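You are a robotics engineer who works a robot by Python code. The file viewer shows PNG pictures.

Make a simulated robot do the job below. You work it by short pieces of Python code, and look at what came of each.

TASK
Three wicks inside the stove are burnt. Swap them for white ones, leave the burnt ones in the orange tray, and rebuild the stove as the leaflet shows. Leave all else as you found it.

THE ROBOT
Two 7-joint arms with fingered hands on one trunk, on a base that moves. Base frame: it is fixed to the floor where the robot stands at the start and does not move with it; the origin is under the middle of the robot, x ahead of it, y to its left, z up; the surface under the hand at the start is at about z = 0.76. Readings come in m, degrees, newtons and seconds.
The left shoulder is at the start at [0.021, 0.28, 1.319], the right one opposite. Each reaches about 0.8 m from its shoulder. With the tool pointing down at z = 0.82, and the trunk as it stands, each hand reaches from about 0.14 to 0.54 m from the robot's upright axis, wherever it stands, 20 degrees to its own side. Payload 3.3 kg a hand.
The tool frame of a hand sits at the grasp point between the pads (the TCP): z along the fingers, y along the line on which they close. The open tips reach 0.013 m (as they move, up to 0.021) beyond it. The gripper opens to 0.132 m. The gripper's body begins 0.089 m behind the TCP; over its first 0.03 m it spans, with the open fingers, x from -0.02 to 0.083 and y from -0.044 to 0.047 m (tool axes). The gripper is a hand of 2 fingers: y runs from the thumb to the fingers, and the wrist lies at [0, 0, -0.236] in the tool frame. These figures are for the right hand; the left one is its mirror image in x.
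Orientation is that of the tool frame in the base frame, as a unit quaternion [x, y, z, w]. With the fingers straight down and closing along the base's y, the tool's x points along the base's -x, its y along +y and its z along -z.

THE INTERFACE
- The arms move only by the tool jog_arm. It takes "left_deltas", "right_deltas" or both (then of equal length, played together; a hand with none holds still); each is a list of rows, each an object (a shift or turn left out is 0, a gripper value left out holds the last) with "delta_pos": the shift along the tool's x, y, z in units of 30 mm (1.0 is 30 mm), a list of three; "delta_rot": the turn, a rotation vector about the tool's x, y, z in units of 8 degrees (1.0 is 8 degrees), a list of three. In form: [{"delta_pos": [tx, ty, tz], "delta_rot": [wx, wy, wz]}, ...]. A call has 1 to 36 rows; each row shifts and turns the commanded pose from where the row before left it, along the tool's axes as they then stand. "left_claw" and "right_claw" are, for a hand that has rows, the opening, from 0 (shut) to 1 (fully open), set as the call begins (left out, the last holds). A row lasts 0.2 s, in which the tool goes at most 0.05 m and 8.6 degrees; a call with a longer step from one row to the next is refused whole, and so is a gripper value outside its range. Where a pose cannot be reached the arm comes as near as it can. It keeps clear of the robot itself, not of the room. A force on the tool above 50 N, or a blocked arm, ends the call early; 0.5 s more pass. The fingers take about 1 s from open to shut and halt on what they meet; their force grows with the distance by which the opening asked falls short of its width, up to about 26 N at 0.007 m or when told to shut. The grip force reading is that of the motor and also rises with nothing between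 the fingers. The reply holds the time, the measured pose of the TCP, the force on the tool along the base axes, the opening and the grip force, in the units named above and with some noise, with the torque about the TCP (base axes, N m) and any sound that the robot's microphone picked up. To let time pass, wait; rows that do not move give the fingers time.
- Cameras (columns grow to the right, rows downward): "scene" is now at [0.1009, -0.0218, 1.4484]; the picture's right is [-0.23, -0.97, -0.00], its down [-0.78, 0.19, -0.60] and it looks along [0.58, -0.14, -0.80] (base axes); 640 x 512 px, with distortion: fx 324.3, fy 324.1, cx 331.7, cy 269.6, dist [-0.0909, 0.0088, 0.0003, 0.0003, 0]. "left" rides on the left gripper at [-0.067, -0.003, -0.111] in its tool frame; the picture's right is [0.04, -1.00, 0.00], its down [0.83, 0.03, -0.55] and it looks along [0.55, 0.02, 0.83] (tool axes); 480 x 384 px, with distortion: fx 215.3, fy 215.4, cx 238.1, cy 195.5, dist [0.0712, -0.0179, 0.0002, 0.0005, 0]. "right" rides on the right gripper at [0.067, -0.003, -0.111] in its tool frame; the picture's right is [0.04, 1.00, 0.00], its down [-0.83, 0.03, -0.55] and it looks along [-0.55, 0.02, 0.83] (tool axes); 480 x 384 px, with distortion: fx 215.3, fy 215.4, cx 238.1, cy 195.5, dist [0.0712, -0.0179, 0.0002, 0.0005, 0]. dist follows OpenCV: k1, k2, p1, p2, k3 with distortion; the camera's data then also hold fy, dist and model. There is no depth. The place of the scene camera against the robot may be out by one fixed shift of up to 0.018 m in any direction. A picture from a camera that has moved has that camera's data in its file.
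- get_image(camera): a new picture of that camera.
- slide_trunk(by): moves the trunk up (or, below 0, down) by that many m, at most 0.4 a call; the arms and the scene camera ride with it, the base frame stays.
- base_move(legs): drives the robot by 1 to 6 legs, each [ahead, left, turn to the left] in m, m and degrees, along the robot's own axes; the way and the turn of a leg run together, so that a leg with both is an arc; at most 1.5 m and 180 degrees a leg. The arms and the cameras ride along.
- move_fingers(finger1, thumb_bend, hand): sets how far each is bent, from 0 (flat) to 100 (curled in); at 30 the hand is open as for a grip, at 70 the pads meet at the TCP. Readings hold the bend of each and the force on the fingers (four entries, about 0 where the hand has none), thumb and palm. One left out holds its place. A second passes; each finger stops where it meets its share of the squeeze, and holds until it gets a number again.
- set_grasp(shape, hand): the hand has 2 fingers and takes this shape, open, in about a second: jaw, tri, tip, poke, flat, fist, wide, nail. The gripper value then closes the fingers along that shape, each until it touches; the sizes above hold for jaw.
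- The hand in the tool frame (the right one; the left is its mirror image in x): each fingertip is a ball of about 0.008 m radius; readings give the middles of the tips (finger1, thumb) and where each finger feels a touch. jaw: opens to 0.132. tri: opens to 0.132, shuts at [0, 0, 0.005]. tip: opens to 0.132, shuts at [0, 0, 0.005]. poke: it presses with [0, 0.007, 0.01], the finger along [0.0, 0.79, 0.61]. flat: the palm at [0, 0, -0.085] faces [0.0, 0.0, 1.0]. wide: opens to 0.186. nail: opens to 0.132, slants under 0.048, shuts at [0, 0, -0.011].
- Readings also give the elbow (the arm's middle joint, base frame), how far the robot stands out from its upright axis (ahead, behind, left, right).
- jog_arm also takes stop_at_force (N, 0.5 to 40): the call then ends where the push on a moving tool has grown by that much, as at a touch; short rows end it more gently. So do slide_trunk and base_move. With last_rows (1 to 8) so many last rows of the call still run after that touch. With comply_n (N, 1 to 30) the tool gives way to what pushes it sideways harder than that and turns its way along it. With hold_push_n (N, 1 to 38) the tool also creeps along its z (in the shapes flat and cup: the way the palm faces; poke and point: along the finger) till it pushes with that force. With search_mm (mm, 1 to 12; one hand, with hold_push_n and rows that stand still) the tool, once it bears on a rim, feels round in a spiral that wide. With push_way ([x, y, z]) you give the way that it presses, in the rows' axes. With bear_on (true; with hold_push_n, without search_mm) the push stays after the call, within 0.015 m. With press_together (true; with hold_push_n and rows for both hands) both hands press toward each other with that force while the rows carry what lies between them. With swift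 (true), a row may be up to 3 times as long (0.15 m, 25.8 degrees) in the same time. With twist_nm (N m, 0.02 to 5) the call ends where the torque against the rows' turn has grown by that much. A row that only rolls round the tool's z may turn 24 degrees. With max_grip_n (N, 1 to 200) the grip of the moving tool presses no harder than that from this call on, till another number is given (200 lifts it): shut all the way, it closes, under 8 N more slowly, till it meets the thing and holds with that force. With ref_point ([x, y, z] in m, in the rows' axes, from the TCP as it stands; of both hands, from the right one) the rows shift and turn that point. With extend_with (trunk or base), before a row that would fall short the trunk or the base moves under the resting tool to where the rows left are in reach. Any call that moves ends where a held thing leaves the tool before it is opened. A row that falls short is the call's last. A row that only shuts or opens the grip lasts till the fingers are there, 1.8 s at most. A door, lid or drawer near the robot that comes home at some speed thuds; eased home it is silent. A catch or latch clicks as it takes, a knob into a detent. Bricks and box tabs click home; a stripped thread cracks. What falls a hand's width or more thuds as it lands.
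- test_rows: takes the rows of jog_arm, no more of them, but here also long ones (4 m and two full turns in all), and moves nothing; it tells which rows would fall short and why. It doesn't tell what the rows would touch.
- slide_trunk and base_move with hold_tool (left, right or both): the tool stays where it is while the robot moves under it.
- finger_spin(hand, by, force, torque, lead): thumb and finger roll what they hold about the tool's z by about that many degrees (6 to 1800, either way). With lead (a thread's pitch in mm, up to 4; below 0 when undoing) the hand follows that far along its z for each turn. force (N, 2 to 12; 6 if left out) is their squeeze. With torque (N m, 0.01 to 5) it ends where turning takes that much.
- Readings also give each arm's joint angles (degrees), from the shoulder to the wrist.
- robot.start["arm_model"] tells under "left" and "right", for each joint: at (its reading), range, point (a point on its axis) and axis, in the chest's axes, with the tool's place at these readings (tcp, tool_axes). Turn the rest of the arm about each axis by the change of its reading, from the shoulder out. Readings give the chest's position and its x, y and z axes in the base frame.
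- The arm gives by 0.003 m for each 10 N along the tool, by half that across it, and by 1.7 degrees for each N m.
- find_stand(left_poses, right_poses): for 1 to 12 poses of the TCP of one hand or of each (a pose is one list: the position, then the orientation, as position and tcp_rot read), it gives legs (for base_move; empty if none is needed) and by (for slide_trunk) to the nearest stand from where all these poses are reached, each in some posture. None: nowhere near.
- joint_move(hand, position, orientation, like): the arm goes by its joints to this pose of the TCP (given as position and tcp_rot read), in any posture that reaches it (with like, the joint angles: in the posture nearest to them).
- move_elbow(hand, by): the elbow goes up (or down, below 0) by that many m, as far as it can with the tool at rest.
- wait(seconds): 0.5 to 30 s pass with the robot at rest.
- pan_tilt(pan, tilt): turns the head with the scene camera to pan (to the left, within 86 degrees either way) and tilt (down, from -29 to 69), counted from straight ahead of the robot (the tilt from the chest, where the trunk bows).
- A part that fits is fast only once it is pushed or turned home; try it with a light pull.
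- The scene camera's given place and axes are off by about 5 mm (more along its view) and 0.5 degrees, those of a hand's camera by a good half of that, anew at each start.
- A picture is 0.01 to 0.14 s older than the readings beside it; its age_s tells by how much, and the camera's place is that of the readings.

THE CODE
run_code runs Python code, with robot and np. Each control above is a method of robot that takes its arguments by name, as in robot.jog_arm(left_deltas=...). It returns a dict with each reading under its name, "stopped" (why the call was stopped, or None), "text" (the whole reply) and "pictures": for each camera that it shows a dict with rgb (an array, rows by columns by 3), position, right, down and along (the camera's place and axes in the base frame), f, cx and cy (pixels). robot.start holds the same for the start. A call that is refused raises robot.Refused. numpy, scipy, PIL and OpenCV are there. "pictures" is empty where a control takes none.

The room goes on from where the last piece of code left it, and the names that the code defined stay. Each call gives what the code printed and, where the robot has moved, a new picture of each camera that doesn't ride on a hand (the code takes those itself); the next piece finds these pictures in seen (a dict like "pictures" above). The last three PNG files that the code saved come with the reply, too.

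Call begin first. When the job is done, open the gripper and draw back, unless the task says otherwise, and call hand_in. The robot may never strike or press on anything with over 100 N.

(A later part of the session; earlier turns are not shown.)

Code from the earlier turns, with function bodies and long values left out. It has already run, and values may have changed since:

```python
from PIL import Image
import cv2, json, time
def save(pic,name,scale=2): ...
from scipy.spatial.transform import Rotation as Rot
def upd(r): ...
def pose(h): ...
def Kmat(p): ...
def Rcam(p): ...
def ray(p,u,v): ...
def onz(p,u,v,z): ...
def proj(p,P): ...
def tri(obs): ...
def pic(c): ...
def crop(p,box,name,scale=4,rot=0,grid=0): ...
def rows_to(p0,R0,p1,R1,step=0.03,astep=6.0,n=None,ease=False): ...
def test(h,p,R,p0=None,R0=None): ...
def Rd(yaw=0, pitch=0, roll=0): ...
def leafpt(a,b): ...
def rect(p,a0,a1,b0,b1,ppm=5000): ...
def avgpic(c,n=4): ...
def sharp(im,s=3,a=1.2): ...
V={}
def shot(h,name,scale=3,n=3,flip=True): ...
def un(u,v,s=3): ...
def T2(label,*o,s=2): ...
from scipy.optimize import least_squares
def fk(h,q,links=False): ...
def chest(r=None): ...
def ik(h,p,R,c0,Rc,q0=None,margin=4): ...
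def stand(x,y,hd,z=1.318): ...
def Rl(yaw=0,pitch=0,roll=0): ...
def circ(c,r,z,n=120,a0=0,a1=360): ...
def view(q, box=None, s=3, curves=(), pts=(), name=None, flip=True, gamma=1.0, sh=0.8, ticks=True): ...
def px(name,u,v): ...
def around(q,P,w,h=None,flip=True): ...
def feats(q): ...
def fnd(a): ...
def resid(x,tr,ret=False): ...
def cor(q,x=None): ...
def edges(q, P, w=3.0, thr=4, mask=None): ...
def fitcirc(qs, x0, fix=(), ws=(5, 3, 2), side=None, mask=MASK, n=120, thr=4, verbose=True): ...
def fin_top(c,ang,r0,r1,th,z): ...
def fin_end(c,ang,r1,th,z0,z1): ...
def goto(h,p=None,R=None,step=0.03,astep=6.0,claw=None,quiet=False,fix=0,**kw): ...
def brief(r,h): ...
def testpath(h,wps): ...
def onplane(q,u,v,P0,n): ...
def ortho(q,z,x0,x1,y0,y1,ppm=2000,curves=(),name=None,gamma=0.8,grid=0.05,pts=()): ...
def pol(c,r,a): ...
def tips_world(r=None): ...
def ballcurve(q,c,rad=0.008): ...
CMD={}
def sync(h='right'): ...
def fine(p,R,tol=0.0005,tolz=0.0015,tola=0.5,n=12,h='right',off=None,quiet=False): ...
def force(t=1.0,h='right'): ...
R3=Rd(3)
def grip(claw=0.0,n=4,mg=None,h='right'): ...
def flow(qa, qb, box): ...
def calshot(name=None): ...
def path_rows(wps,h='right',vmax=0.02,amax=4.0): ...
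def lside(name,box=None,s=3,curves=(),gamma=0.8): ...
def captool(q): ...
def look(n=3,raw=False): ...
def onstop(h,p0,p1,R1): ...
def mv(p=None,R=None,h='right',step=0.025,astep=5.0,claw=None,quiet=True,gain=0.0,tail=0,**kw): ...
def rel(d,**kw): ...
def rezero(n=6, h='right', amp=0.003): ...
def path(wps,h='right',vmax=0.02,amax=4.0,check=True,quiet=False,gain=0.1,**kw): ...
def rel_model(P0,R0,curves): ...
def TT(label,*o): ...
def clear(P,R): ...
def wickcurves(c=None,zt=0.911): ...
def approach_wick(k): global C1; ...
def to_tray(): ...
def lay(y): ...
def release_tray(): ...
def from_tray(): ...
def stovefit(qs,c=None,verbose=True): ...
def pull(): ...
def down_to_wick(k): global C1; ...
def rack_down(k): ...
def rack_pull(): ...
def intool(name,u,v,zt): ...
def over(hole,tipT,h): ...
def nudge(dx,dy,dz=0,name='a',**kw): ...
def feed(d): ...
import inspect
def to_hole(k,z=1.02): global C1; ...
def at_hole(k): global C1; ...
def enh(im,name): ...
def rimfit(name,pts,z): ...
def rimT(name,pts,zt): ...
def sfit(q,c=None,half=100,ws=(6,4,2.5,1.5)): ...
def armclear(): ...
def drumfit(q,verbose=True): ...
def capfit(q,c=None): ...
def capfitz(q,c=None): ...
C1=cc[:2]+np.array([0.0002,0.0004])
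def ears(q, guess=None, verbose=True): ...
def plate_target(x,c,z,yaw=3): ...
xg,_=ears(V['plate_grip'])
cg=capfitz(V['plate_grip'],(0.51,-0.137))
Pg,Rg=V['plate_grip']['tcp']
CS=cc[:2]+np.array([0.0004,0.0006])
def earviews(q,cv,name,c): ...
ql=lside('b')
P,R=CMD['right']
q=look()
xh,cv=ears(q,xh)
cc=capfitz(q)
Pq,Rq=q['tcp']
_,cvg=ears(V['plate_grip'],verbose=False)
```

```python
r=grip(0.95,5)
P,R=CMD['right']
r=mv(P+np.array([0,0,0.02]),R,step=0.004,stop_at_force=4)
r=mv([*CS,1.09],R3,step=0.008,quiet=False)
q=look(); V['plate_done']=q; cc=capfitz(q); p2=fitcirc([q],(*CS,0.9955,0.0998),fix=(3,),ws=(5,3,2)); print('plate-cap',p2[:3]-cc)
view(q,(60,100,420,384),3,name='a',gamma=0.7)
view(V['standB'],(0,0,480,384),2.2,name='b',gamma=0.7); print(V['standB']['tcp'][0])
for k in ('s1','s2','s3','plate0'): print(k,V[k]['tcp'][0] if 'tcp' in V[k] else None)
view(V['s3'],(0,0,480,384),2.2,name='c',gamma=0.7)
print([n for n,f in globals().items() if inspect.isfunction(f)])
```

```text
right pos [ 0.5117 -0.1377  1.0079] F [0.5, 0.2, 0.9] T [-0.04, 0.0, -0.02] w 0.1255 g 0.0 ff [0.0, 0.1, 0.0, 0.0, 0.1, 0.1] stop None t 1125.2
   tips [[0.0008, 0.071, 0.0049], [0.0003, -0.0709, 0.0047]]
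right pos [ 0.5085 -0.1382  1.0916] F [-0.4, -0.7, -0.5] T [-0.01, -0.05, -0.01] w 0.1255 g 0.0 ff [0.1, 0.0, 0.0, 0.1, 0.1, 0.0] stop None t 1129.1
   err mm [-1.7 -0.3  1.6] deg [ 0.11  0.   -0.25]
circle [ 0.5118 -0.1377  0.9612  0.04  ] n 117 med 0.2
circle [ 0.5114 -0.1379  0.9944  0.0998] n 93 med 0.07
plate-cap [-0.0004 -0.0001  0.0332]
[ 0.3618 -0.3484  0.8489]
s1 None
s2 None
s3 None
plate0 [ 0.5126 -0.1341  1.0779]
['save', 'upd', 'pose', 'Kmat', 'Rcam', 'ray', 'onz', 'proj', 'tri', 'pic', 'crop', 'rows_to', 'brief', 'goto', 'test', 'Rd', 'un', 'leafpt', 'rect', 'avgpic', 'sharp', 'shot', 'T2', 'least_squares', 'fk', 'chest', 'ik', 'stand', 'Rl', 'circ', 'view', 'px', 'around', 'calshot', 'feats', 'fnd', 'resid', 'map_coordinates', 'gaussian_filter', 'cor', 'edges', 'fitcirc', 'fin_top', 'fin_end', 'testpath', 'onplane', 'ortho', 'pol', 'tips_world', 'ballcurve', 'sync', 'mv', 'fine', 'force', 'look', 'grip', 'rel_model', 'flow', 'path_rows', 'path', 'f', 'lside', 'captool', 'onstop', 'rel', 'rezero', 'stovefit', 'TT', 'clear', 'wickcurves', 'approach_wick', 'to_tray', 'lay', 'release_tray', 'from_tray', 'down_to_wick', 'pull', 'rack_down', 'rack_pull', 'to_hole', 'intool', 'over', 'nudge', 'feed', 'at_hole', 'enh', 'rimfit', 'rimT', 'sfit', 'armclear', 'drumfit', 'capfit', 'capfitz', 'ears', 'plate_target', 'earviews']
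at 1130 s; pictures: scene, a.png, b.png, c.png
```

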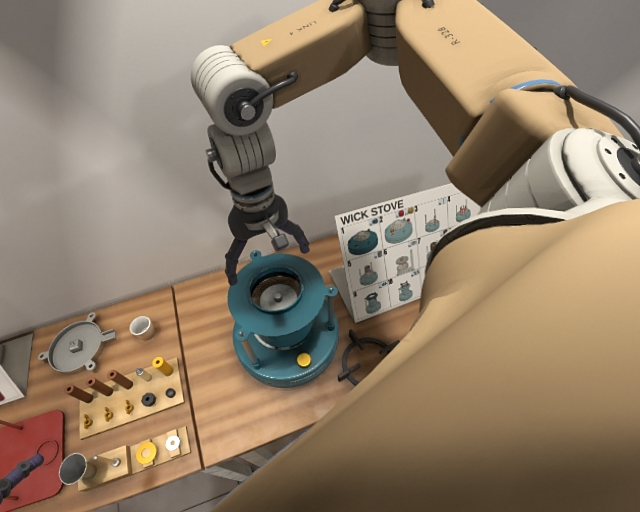

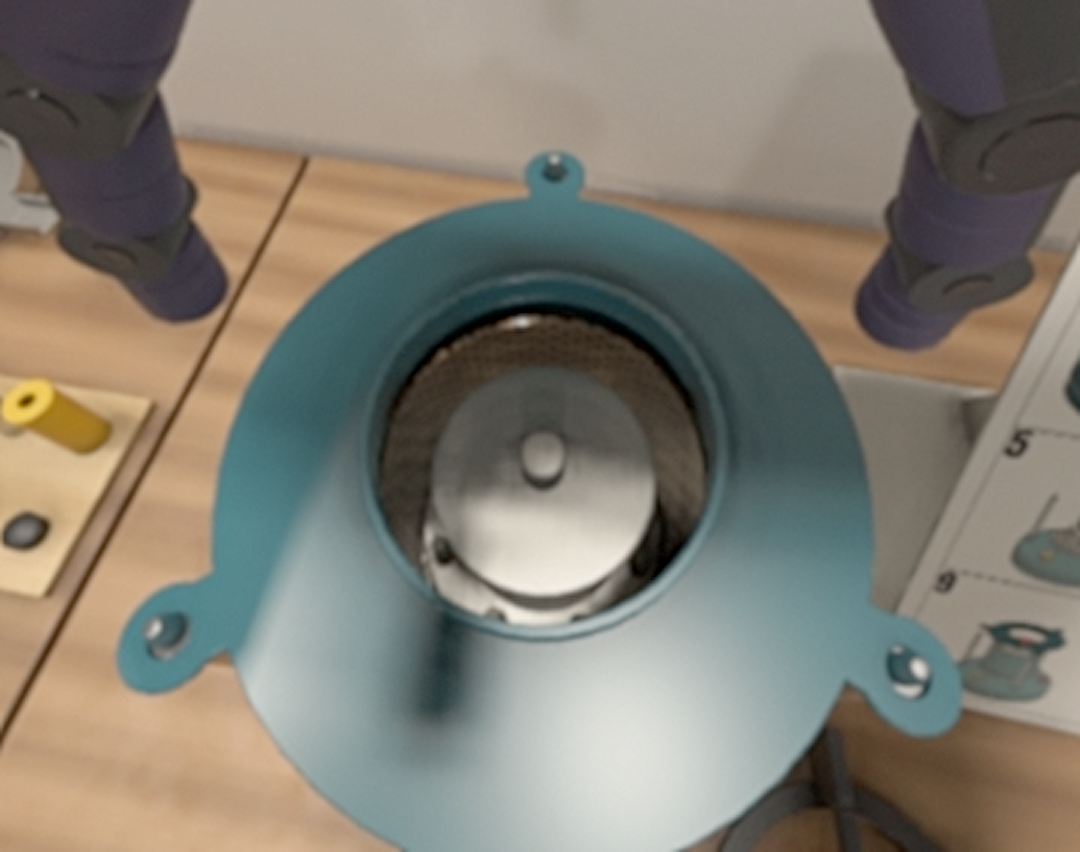

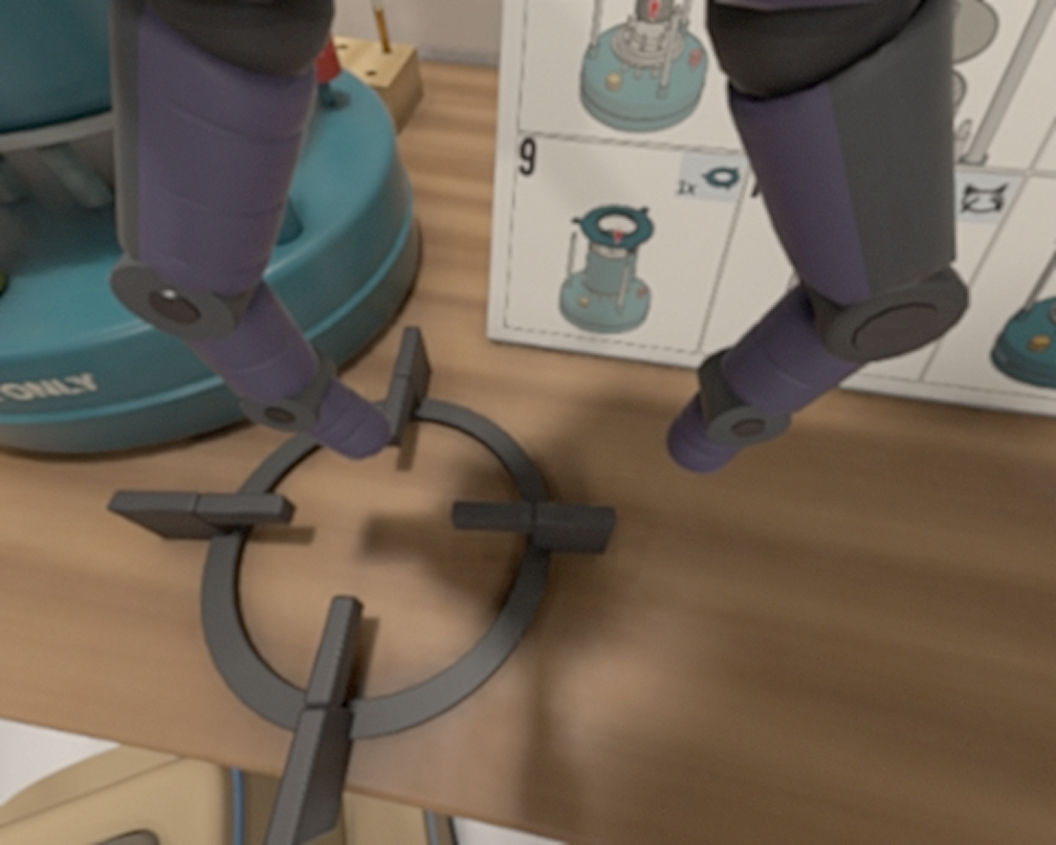

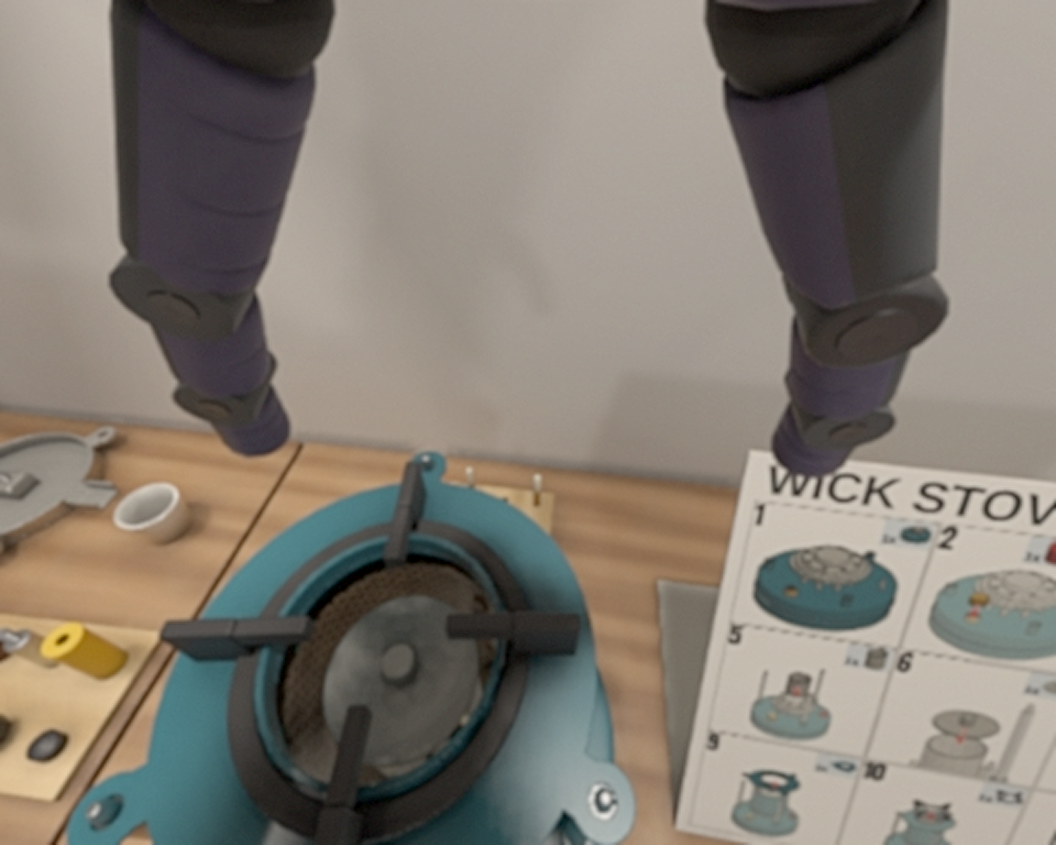

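```python
r=grip(0.56,4)
TB=np.array([0.3618,-0.3484])
r=path([([0.44,-0.35,1.07],R3),([0.38,-0.36,0.95],R3),([*TB,0.87],R3)],gain=0)
r=mv([*TB,0.8489],R3,step=0.006,quiet=False)
q=look(); V['stand1']=q
SC=np.array([0.3574,-0.2888])
view(q,(30,130,310,384),3.8,name='a',gamma=0.6)
```

```text
right pos [ 0.5083 -0.1382  1.0916] F [-0.5, 0.2, 1.3] T [-0.01, -0.01, 0.01] w 0.0738 g 0.1 ff [0.1, 0.0, 0.0, 0.1, 0.0, 0.0] stop None t 1131.5
   tips [[-0.0008, 0.0447, 0.0049], [-0.0001, -0.0445, 0.0046]]
right pos [ 0.3607 -0.3478  0.8705] F [-0.6, 0.9, 0.0] T [-0.01, 0.0, -0.01] w 0.0738 g 0.1 ff [0.0, 0.1, 0.0, 0.0, 0.0, 0.0] stop None t 1137.2
   err mm [-1.1  0.6  0.5] deg [ 0.01 -0.23 -0.14]
right pos [ 0.3606 -0.3472  0.8478] F [-0.1, 0.0, -0.3] T [0.02, -0.02, 0.04] w 0.0738 g 0.1 ff [0.0, 0.0, 0.0, 0.0, 0.0, 0.0] stop None t 1139.1
   err mm [-1.2  1.2 -1.1] deg [ 0.01 -0.23 -0.14]
at 1140 s; pictures: scene, a.png
```

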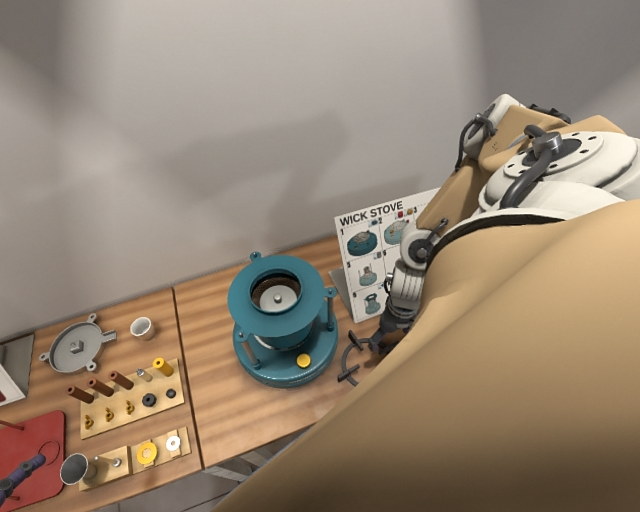

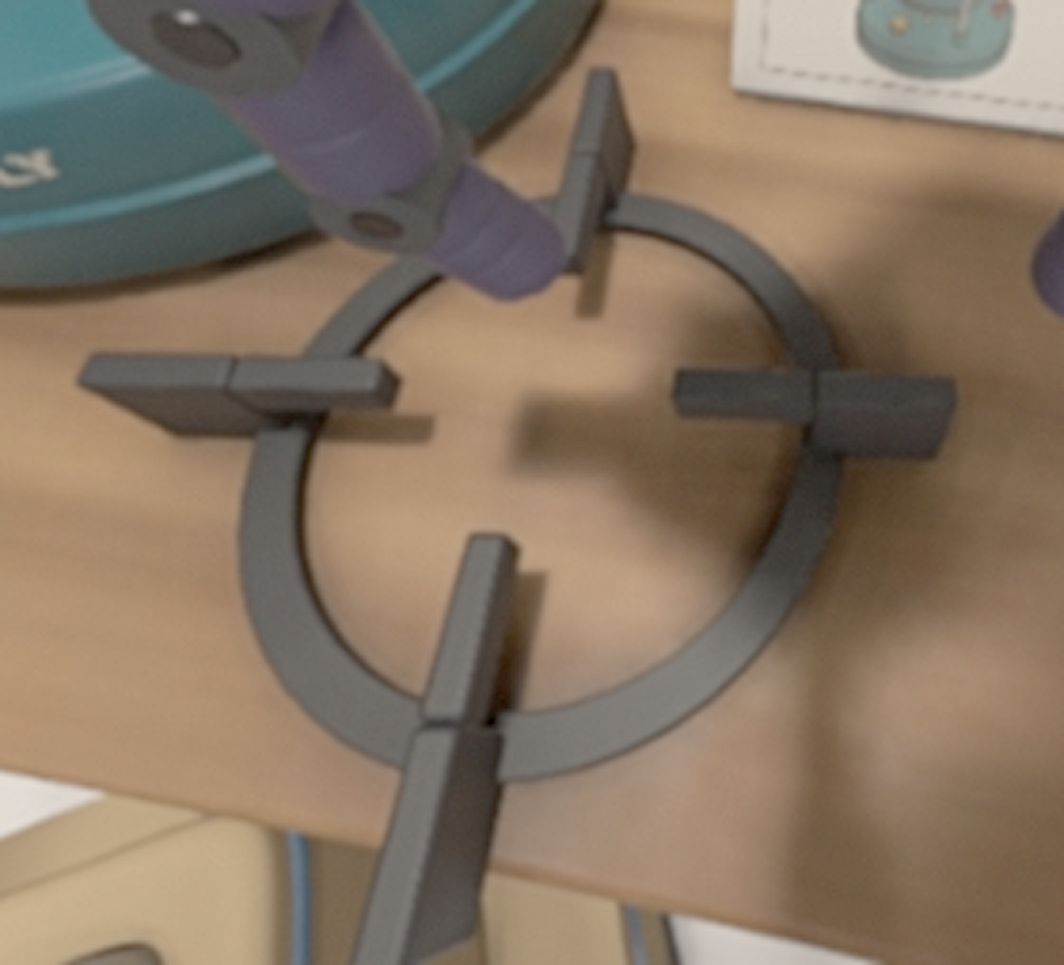

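```python
for z in (0.762,0.765):
    rimfit('a',[(241,540),(300,705),(600,765),(775,640),(838,490),(760,245),(660,201),(350,305)],z)
    rimfit('a',[(302,500),(345,660),(580,703),(730,600),(700,247),(380,335)],z)
for z in (0.792,0.795):
    P=np.array([onz(*px('a',u,v),z) for u,v in [(97,353),(80,388),(380,361),(377,391),(680,369),(674,398),(955,380),(957,404),(474,535),(505,535),(590,70),(612,70)]])[:,:2]
    m=(P[0::2]+P[1::2])/2; print(z,np.round(m,4).tolist(),'len',np.linalg.norm(m[0]-m[3]),np.linalg.norm(m[1]-m[2]),'ctr',(m[0]+m[3])/2,(m[1]+m[2])/2,'ang',np.degrees(np.arctan2(*(m[0]-m[3])[::-1])),np.degrees(np.arctan2(*(m[5]-m[4])[::-1])), 'th',np.linalg.norm(P[0::2]-P[1::2],axis=1))
```

```text
rim [ 0.3586 -0.2898] 0.0696 [ 0.3  0.  -0.1  0.5 -0.8  0.6 -0.1 -0.4]
rim [ 0.3585 -0.2904] 0.0582 [-0.   1.8 -0.3 -1.2  1.2 -1.6]
rim [ 0.3576 -0.2908] 0.0685 [ 0.3  0.  -0.1  0.4 -0.8  0.6 -0.1 -0.4]
rim [ 0.3576 -0.2914] 0.0573 [-0.   1.8 -0.3 -1.2  1.2 -1.6]
0.792 [[0.3531, -0.2001], [0.3568, -0.2589], [0.3607, -0.3218], [0.3645, -0.381], [0.3275, -0.2921], [0.4486, -0.2846]] len 0.1813348153375454 0.06302733448087916 ctr [ 0.3588 -0.2905] [ 0.3587 -0.2903] ang 93.61653373374875 3.5101737383519684 th [0.0078 0.0069 0.0066 0.0053 0.0058 0.006 ]
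0.795 [[0.352, -0.2029], [0.3557, -0.2606], [0.3595, -0.3224], [0.3633, -0.3806], [0.3269, -0.2932], [0.4458, -0.2859]] len 0.17804796924202035 0.061884911014849206 ctr [ 0.3577 -0.2917] [ 0.3576 -0.2915] ang 93.61653373374875 3.510173738351973 th [0.0076 0.0068 0.0064 0.0052 0.0057 0.0059]
at 1140 s; pictures: none, as the robot has not moved
```

```python
def standcurves(P,R,ro=0.069,ri=0.0578):
    # stand frame: origin centre of underside, z up, x along far fin
    cs=[circ((0,0),ro,0.003,160),circ((0,0),ri,0.003,160)]
    for a in (0,90,180,270):
        k=fin_top(np.zeros(2),a,0.031,0.0895,0.0075,0.032); cs.append(np.vstack([np.linspace(k[i],k[i+1],20 if i%2==0 else 3) for i in range(4)]))
    return [np.asarray(P)+R.apply(k) for k in cs]
SC=np.array([0.3581,-0.2909]); RS=Rot.from_euler('z',3.6,degrees=True); Rs=Rd(3.6)
view(q,(30,130,310,384),3.8,standcurves([*SC,0.7618],RS),name='b',gamma=0.6)
T=pol(SC,0.0602,-86.4)
r=mv([*T,0.815],Rs,step=0.005,stop_at_force=2.5)
r=mv([*T,0.795],Rs,step=0.003,stop_at_force=2.5,quiet=False)
q=look(); V['stand2']=q
view(q,(0,90,340,384),3.1,standcurves([*SC,0.7618],RS),name='a',gamma=0.6)
view(q,(150,160,330,240),6,name='c',gamma=0.6)
```

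```text
right pos [ 0.3604 -0.3492  0.7949] F [-0.3, 0.3, 0.3] T [0.02, -0.02, -0.03] w 0.0738 g 0.1 ff [0.1, 0.1, 0.0, 0.0, 0.1, 0.0] stop None t 1143.3
   err mm [-1.5  1.8 -0.1] deg [ 0.   -0.11 -0.28]
at 1144 s; pictures: scene, b.png, a.png, c.png
```

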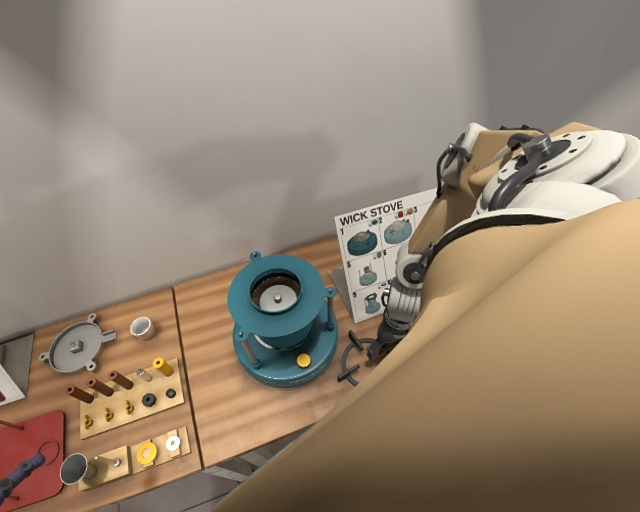

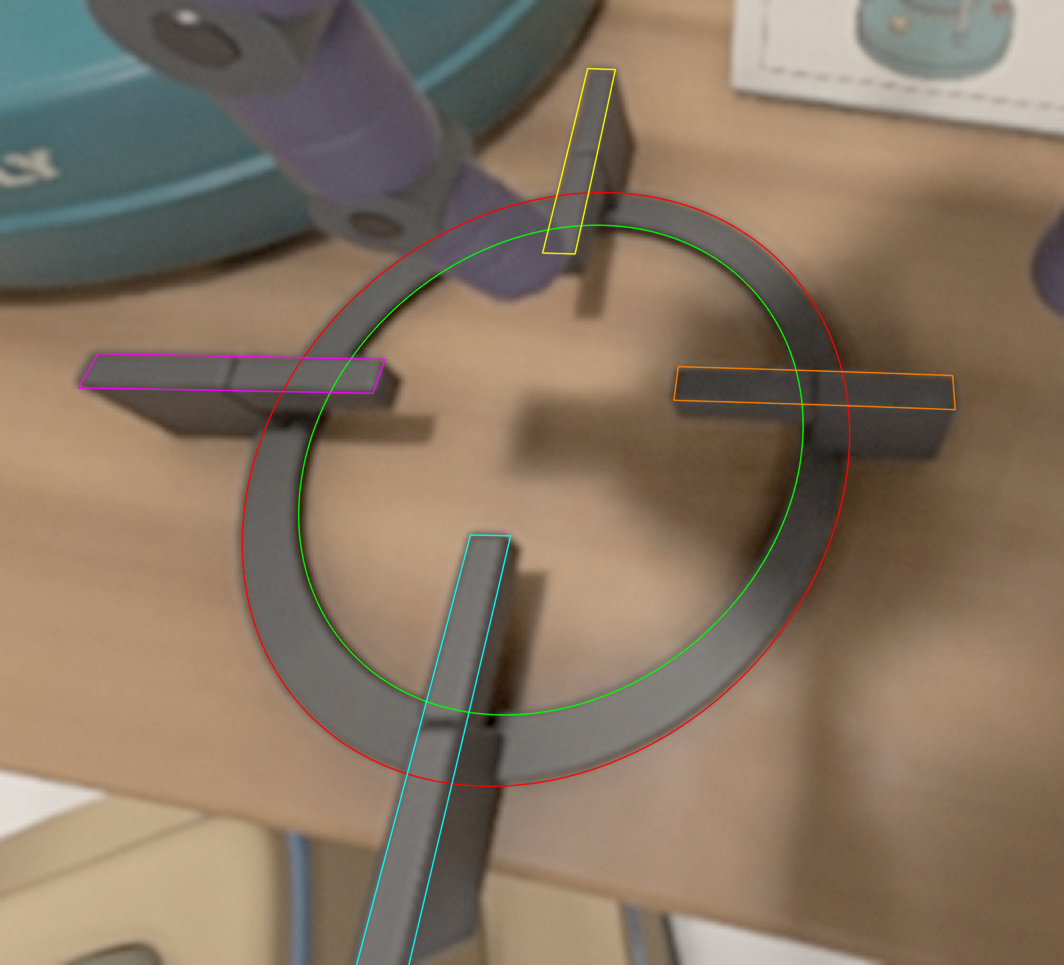

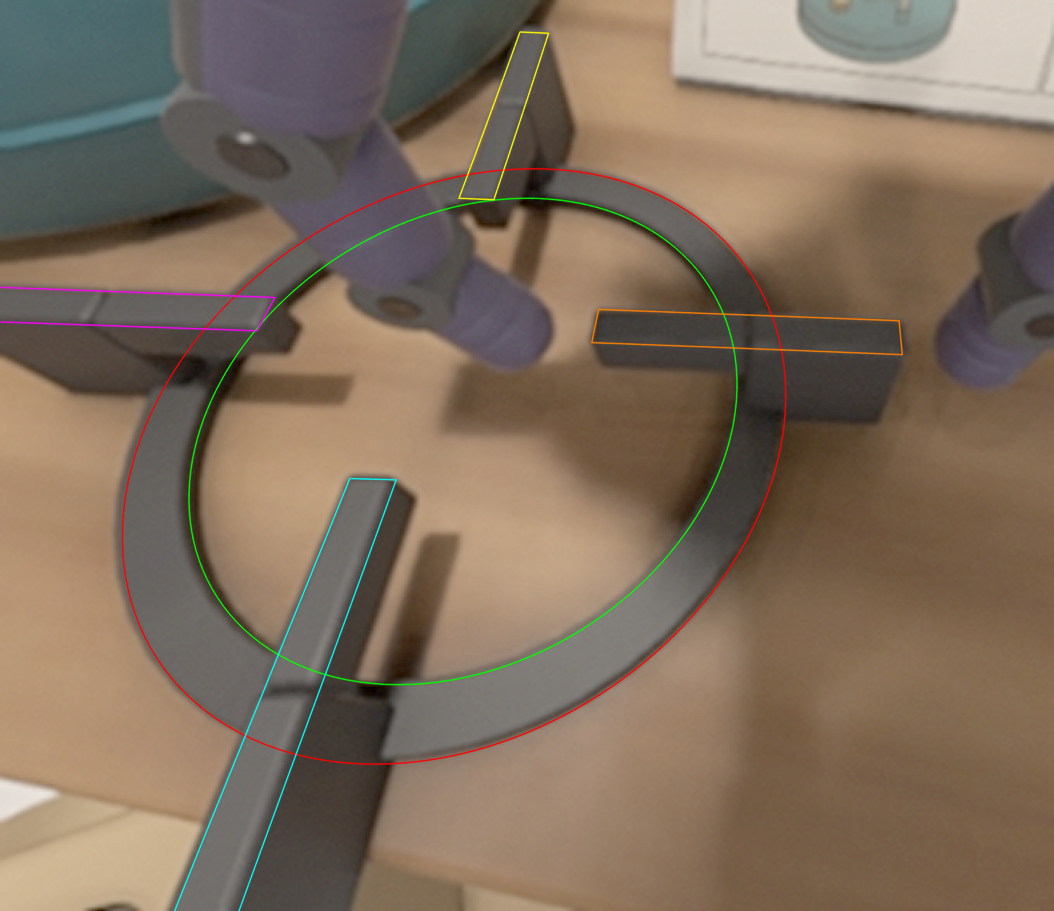

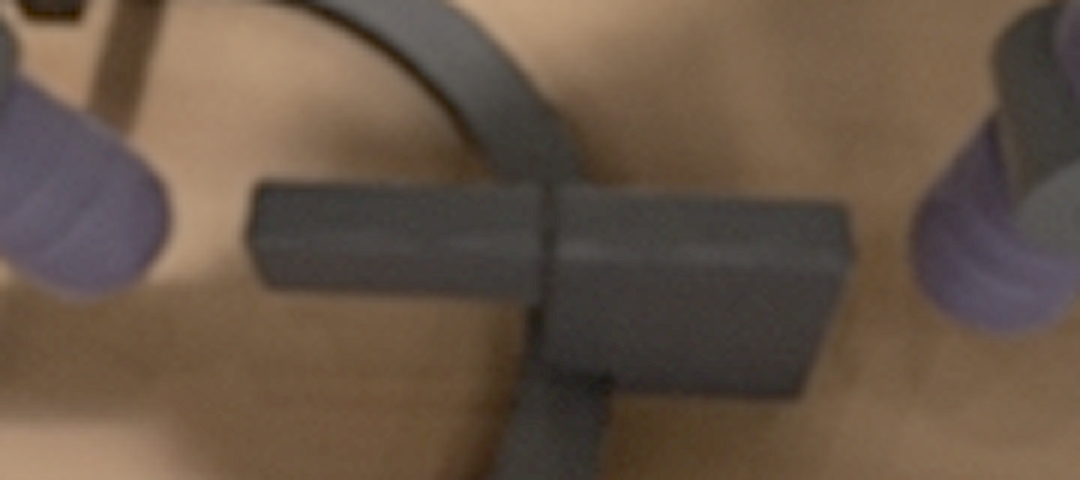

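```python
def standfit(q,x0,verbose=True,ws=(7,5,3,2)):
    # x: stand origin in the tool frame (mm) and extra turn (deg, tool axes)
    P,R=q['tcp']; R00=Rd(0).inv()
    im=cv2.GaussianBlur(q['rgb'],(0,0),1.5).astype(int); pur=((im[...,2]-im[...,1]>9)&(im[...,0]-im[...,1]>-2)).astype(np.uint8)
    m=1-cv2.dilate(pur,np.ones((15,15),np.uint8))
    cur=lambda x: standcurves(P+R.apply(x[:3]/1000),R*Rot.from_rotvec(np.radians(x[3:]))*R00,ro=0.0686,ri=0.0578)
    x=np.array(x0,float)
    for w in ws:
        data=[]
        for i,k in enumerate(cur(x)):
            idx,e,n=edges(q,k,w,6,m)
            if i<2:
                a=np.linspace(0,360,160)[idx]; keep=np.abs((a+45)%90-45)>14
                if i==1: keep&=(a>150)&(a<260)
            else:
                # only the side of each fin that is seen against the background
                keep={2:(idx>=23)&(idx<43),3:(idx<20),4:(idx<20),5:(idx>=23)&(idx<43)}[i]
            data.append((idx[keep],e[keep],n[keep]))
        f=lambda y: np.concatenate([((proj(q,k[d[0]])-d[1])*d[2]).sum(1) for k,d in zip(cur(y),data) if len(d[0])])
        s=least_squares(f,x,loss='cauchy',f_scale=0.7); x=s.x
    Rw=R*Rot.from_rotvec(np.radians(x[3:]))*R00
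    if verbose: print('stand in tool',np.round(x,2),len(s.fun),np.median(np.abs(s.fun)).round(2),'world',P+R.apply(x[:3]/1000),np.degrees(Rw.as_rotvec()).round(2))
    return x,cur(x)
xs,cv=standfit(V['stand2'],[0,60.2,33.2,0,0,0])
r=rel([0.0002,0.0006,-0.0055],step=0.001,stop_at_force=3,quiet=False)
r=grip(0.0,6,mg=24)
q=look(); V['stand_grip']=q; xs,cv=standfit(q,xs+np.array([0,-0.6,-5.5,0,0,0])); view(q,(0,90,340,384),3.1,cv,name='b',gamma=0.6)
r=rel([0,0,0.015],step=0.0015,quiet=False)
q=look(); V['stand_up']=q; view(q,(0,90,340,384),3.1,rel_model(*V['stand_grip']['tcp'],cv),name='a',gamma=0.6); print(force(0.5))
```

```text
stand in tool [ 0.44 60.19 31.57 -0.5  -0.23  0.16] 173 0.29 world [ 0.3577 -0.2909  0.7634] [ 0.5  -0.22  3.44]
right pos [ 0.3611 -0.3477  0.7897] F [0.6, -0.8, 0.6] T [0.0, 0.01, 0.02] w 0.0738 g 0.1 ff [0.1, 0.1, 0.1, 0.0, 0.0, 0.1] stop None t 1145.5
   err mm [-1.   2.7  0.2] deg [ 0.   -0.11 -0.28]
right pos [ 0.3602 -0.3489  0.7889] F [0.9, -1.7, 0.3] T [0.01, -0.01, -0.01] w 0.0537 g 24.5 ff [22.8, 0.0, 0.0, 0.1, 23.7, 0.1] stop None t 1147.5
   tips [[0.0002, 0.0339, 0.0054], [0.0, -0.0358, 0.004]]
stand in tool [ 0.31 60.55 25.67 -0.61 -0.14  0.21] 166 0.28 world [ 0.358  -0.29    0.7638] [ 0.62 -0.12  3.39]
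right pos [ 0.3614 -0.3488  0.8038] F [0.5, -0.1, -4.1] T [-0.26, 0.02, 0.01] w 0.0537 g 24.0 ff [23.6, 0.1, 0.1, 0.0, 23.3, 0.1] stop None t 1150.5
   err mm [-0.7  1.6 -0.7] deg [-0.45 -0.24 -0.16]
(array([ 0.3, -0.2, -5.2]), array([-0.23, -0.01,  0.02]))
at 1151 s; pictures: scene, b.png, a.png
```

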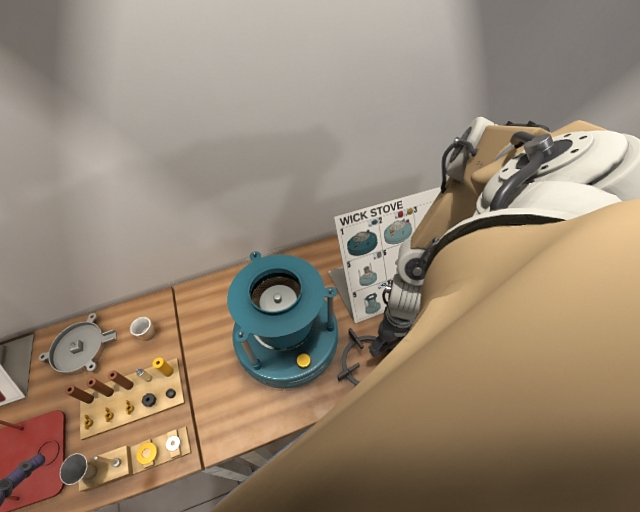

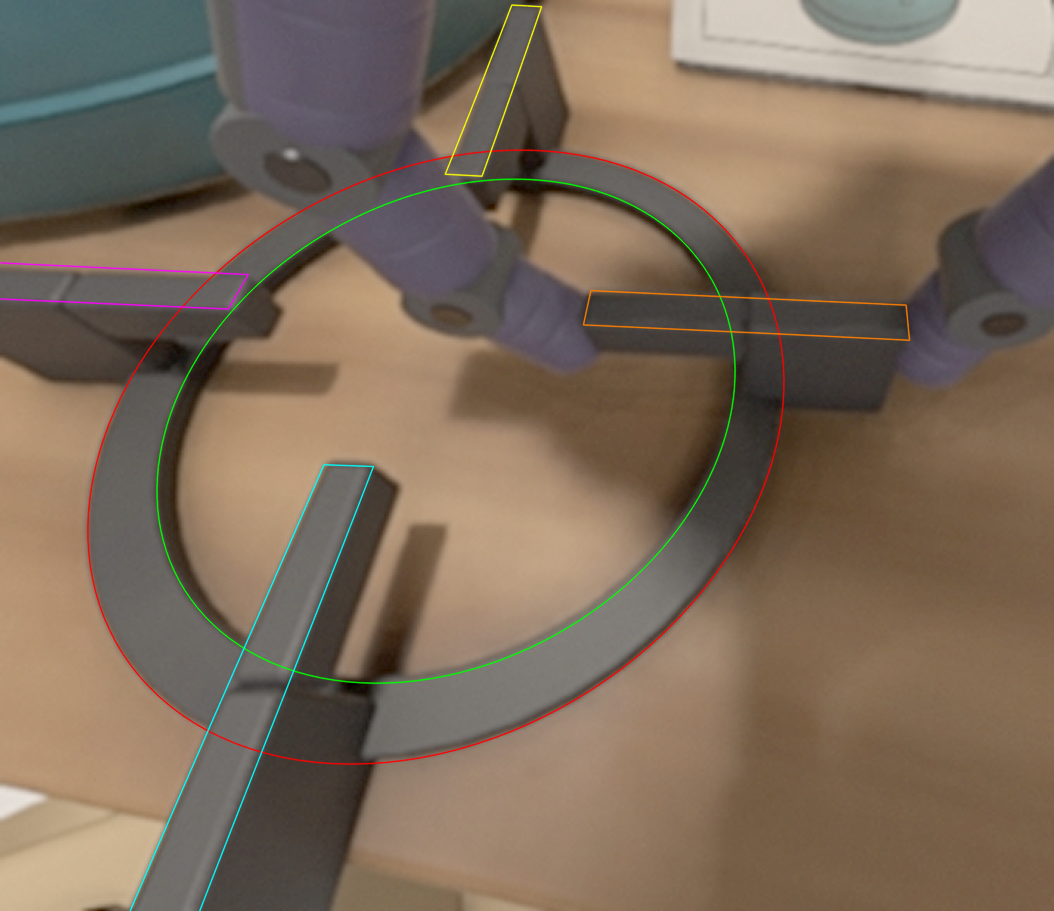

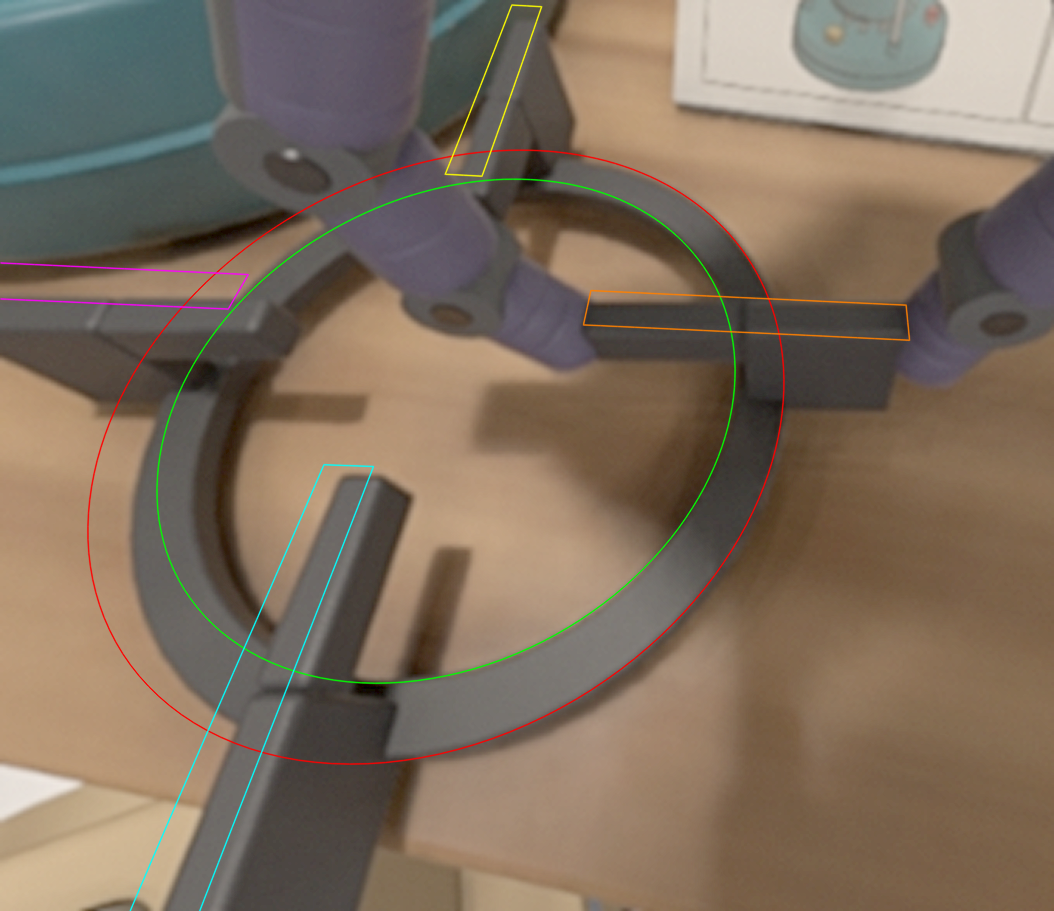

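```python
xs1,cv=standfit(V['stand_up'],[0.3,58.5,32,4,0,0.2],ws=(9,7,5,3,2))
def stand_target(x,c,z,yaw=3.0):
    R=Rd(yaw)*Rot.from_rotvec(np.radians(x[3:]-BI)).inv(); return np.array([c[0],c[1],z])-R.apply(x[:3]/1000),R
BI=np.array([-0.55,-0.15,0.0])
P,R=stand_target(xs1,SC,0.782,3.4); print(P,np.degrees((R*Rs.inv()).as_rotvec()))
if abs(xs1[3])<10:
    r=mv(P,R,step=0.002,astep=1.0,quiet=False)
    q=look(); xs2,cv=standfit(q,xs1)
    r=upd(robot.wait(seconds=3))
    q=look(); xs3,cv=standfit(q,xs2)
view(q,(0,90,340,384),3.1,cv,name='a',gamma=0.6)
```

```text
stand in tool [-0.85 59.88 31.15  2.14 -0.68  0.12] 173 0.45 world [ 0.3592 -0.2906  0.7734] [-2.12 -0.75  3.48]
[ 0.3613 -0.3521  0.8103] [ 2.6571  0.6971 -0.0827]
right pos [ 0.3612 -0.3517  0.8105] F [-0.3, -0.4, -4.2] T [-0.31, 0.02, -0.02] w 0.0537 g 23.6 ff [23.7, 0.0, 0.0, 0.1, 23.4, 0.0] stop None t 1152.6
   err mm [-0.1  0.4  0.2] deg [-0.03 -0.38 -0.2 ]
stand in tool [-1.12 59.9  31.6   2.35 -1.23  0.12] 176 0.38 world [ 0.3584 -0.2909  0.7815] [ 0.36 -0.69  3.38]
stand in tool [-1.14 59.86 31.56  2.27 -1.15  0.17] 173 0.36 world [ 0.3584 -0.2909  0.7816] [ 0.45 -0.6   3.33]
at 1157 s; pictures: scene, a.png
```

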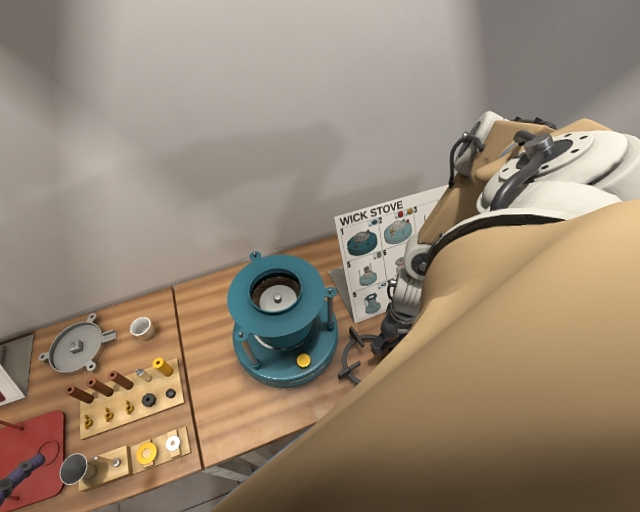

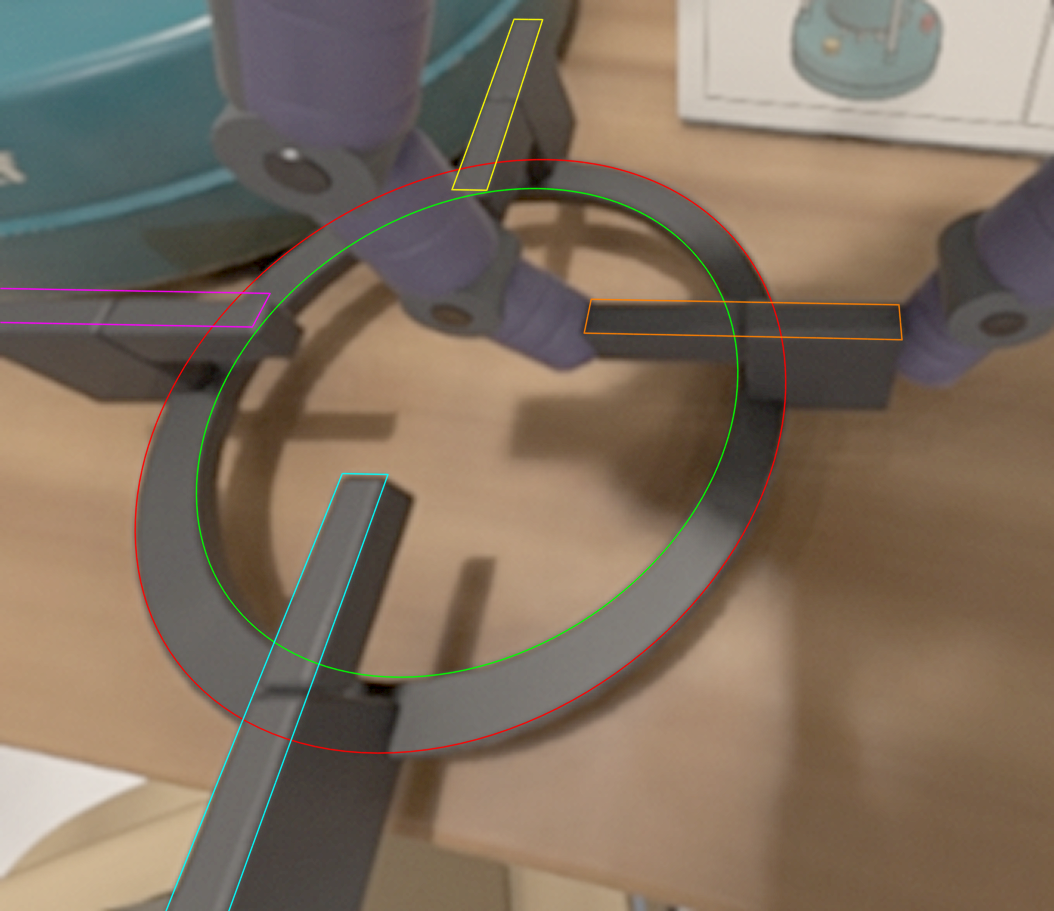

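```python
view(V['stand_grip'],(0,90,340,384),3.1,name='b',gamma=0.6)
view(q,(0,90,340,384),3.1,name='a',gamma=0.6); V['stand_lv']=q
ql=lside('c'); view(ql,around(ql,np.array([[*SC,0.79]]),90,60),11,name='c',gamma=0.6)
```

```text
at 1157 s; pictures: b.png, a.png, c.png
```

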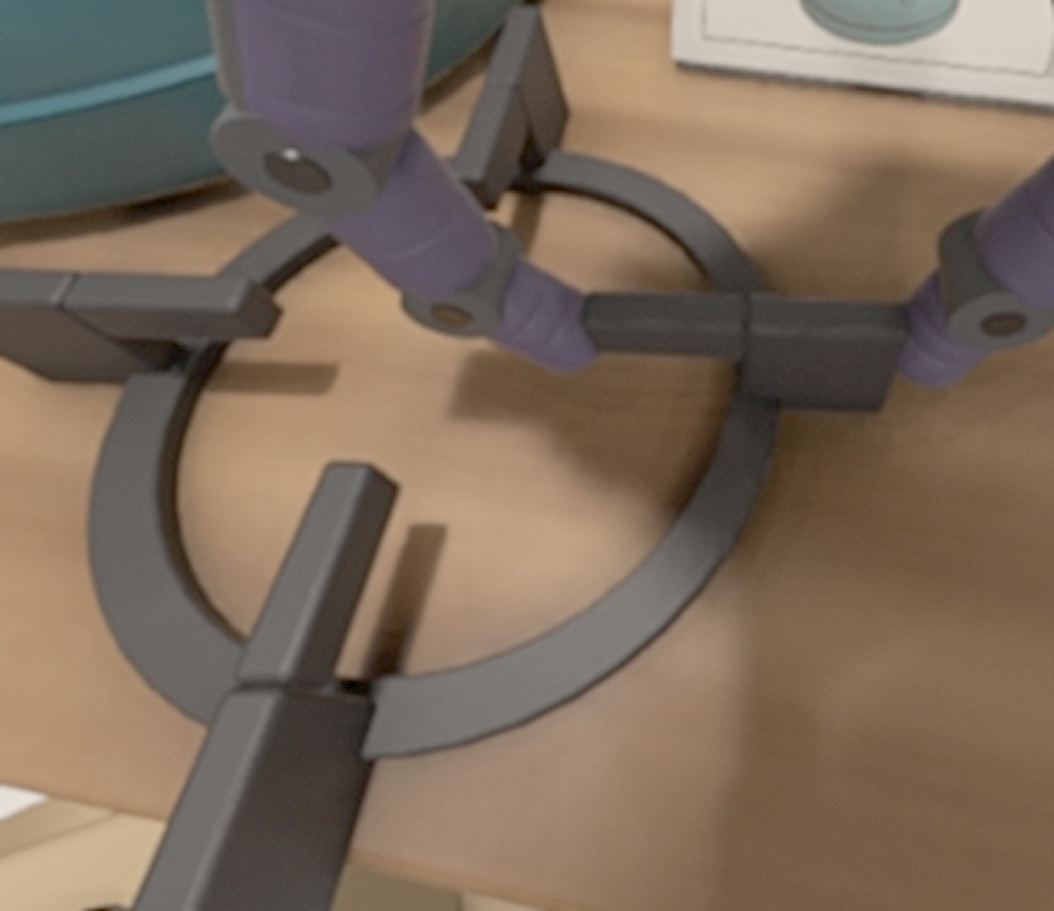

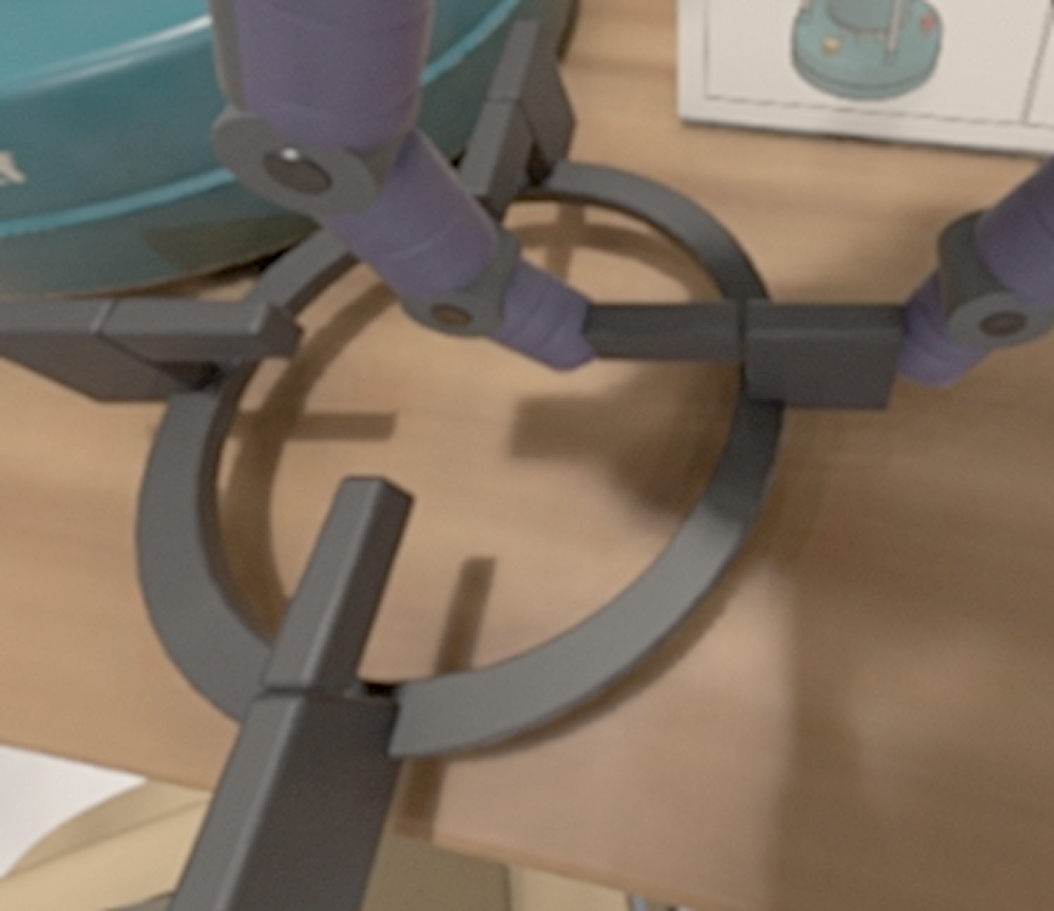

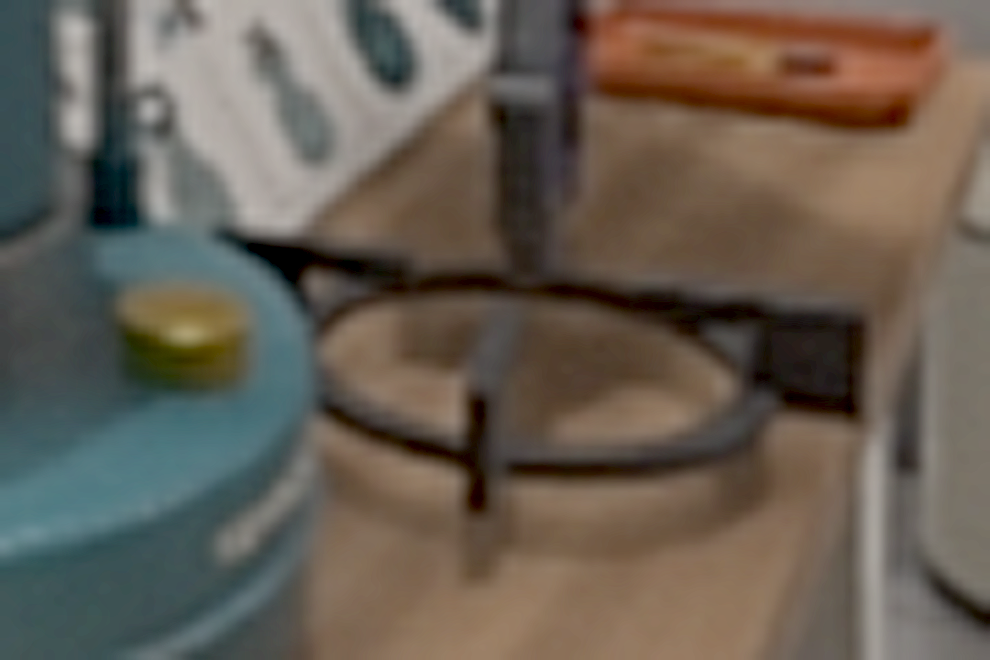

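```python
pb=[((325,464),.032),((398,487),.021),((260,687),.032),((362,757),.005),((66,289),.032),((247,279),.032),((281,311),.021),((268,337),.021),((53,380),0),((524,5),.032),((568,113),0),((503,84),.032),((880,409),0),((750,312),.032),((596,350),.021),((553,152),.005)]
pa=[(343,479),(413,498),(288,691),(389,756),(104,316),(268,303),(303,331),(291,356),(101,401),(527,21),(575,124),(503,99),(886,407),(745,317),(597,357),(566,162)]
z0=0.7625
Wb=np.array([onz(*px('b',u,v),z0+h) for (u,v),h in pb]); S0=np.array([0.358,-0.2903,z0]); R0s=Rot.from_euler('z',3.4,degrees=True)
MP=R0s.inv().apply(Wb-S0); print(np.round(MP*1000,1).tolist())
def standpnp(name,pts,x0,sel=None):
    q=px(name,0,0)[0]; P,R=q['tcp']; R00=Rd(0).inv(); sel=list(range(len(MP))) if sel is None else sel
    uv=np.array([px(name,u,v)[1:] for u,v in pts],float)
    W=lambda x: P+R.apply(x[:3]/1000)+(R*Rot.from_rotvec(np.radians(x[3:]))*R00).apply(MP[sel])
    s=least_squares(lambda x:(proj(q,W(x))-uv).ravel(),np.array(x0,float),loss='soft_l1',f_scale=0.5); x=s.x
    Rw=R*Rot.from_rotvec(np.radians(x[3:]))*R00
    print('stand in tool',np.round(x,2),'rms',np.sqrt((s.fun**2).mean()).round(2),'world',P+R.apply(x[:3]/1000),np.degrees(Rw.as_rotvec()).round(2)); return x
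xp=standpnp('a',pa,xs3)
```

```text
[[-30.6, 4.4, 32.0], [-30.4, -2.1, 21.0], [-60.3, 0.3, 32.0], [-67.7, -3.1, 5.0], [-0.0, 61.9, 32.0], [3.7, 32.2, 32.0], [3.8, 32.5, 21.0], [-2.2, 32.3, 21.0], [-3.1, 89.4, 0.0], [91.9, 1.5, 32.0], [89.0, -2.8, 0.0], [61.3, -0.4, 32.0], [-2.5, -89.7, 0.0], [0.9, -60.9, 32.0], [-2.3, -30.8, 21.0], [67.6, -4.0, 5.0]]
stand in tool [-0.03 58.83 32.44  3.37 -0.84 -0.01] rms 0.52 world [ 0.3573 -0.2919  0.7807] [-0.67 -0.33  3.52]
at 1157 s; pictures: none, as the robot has not moved
```

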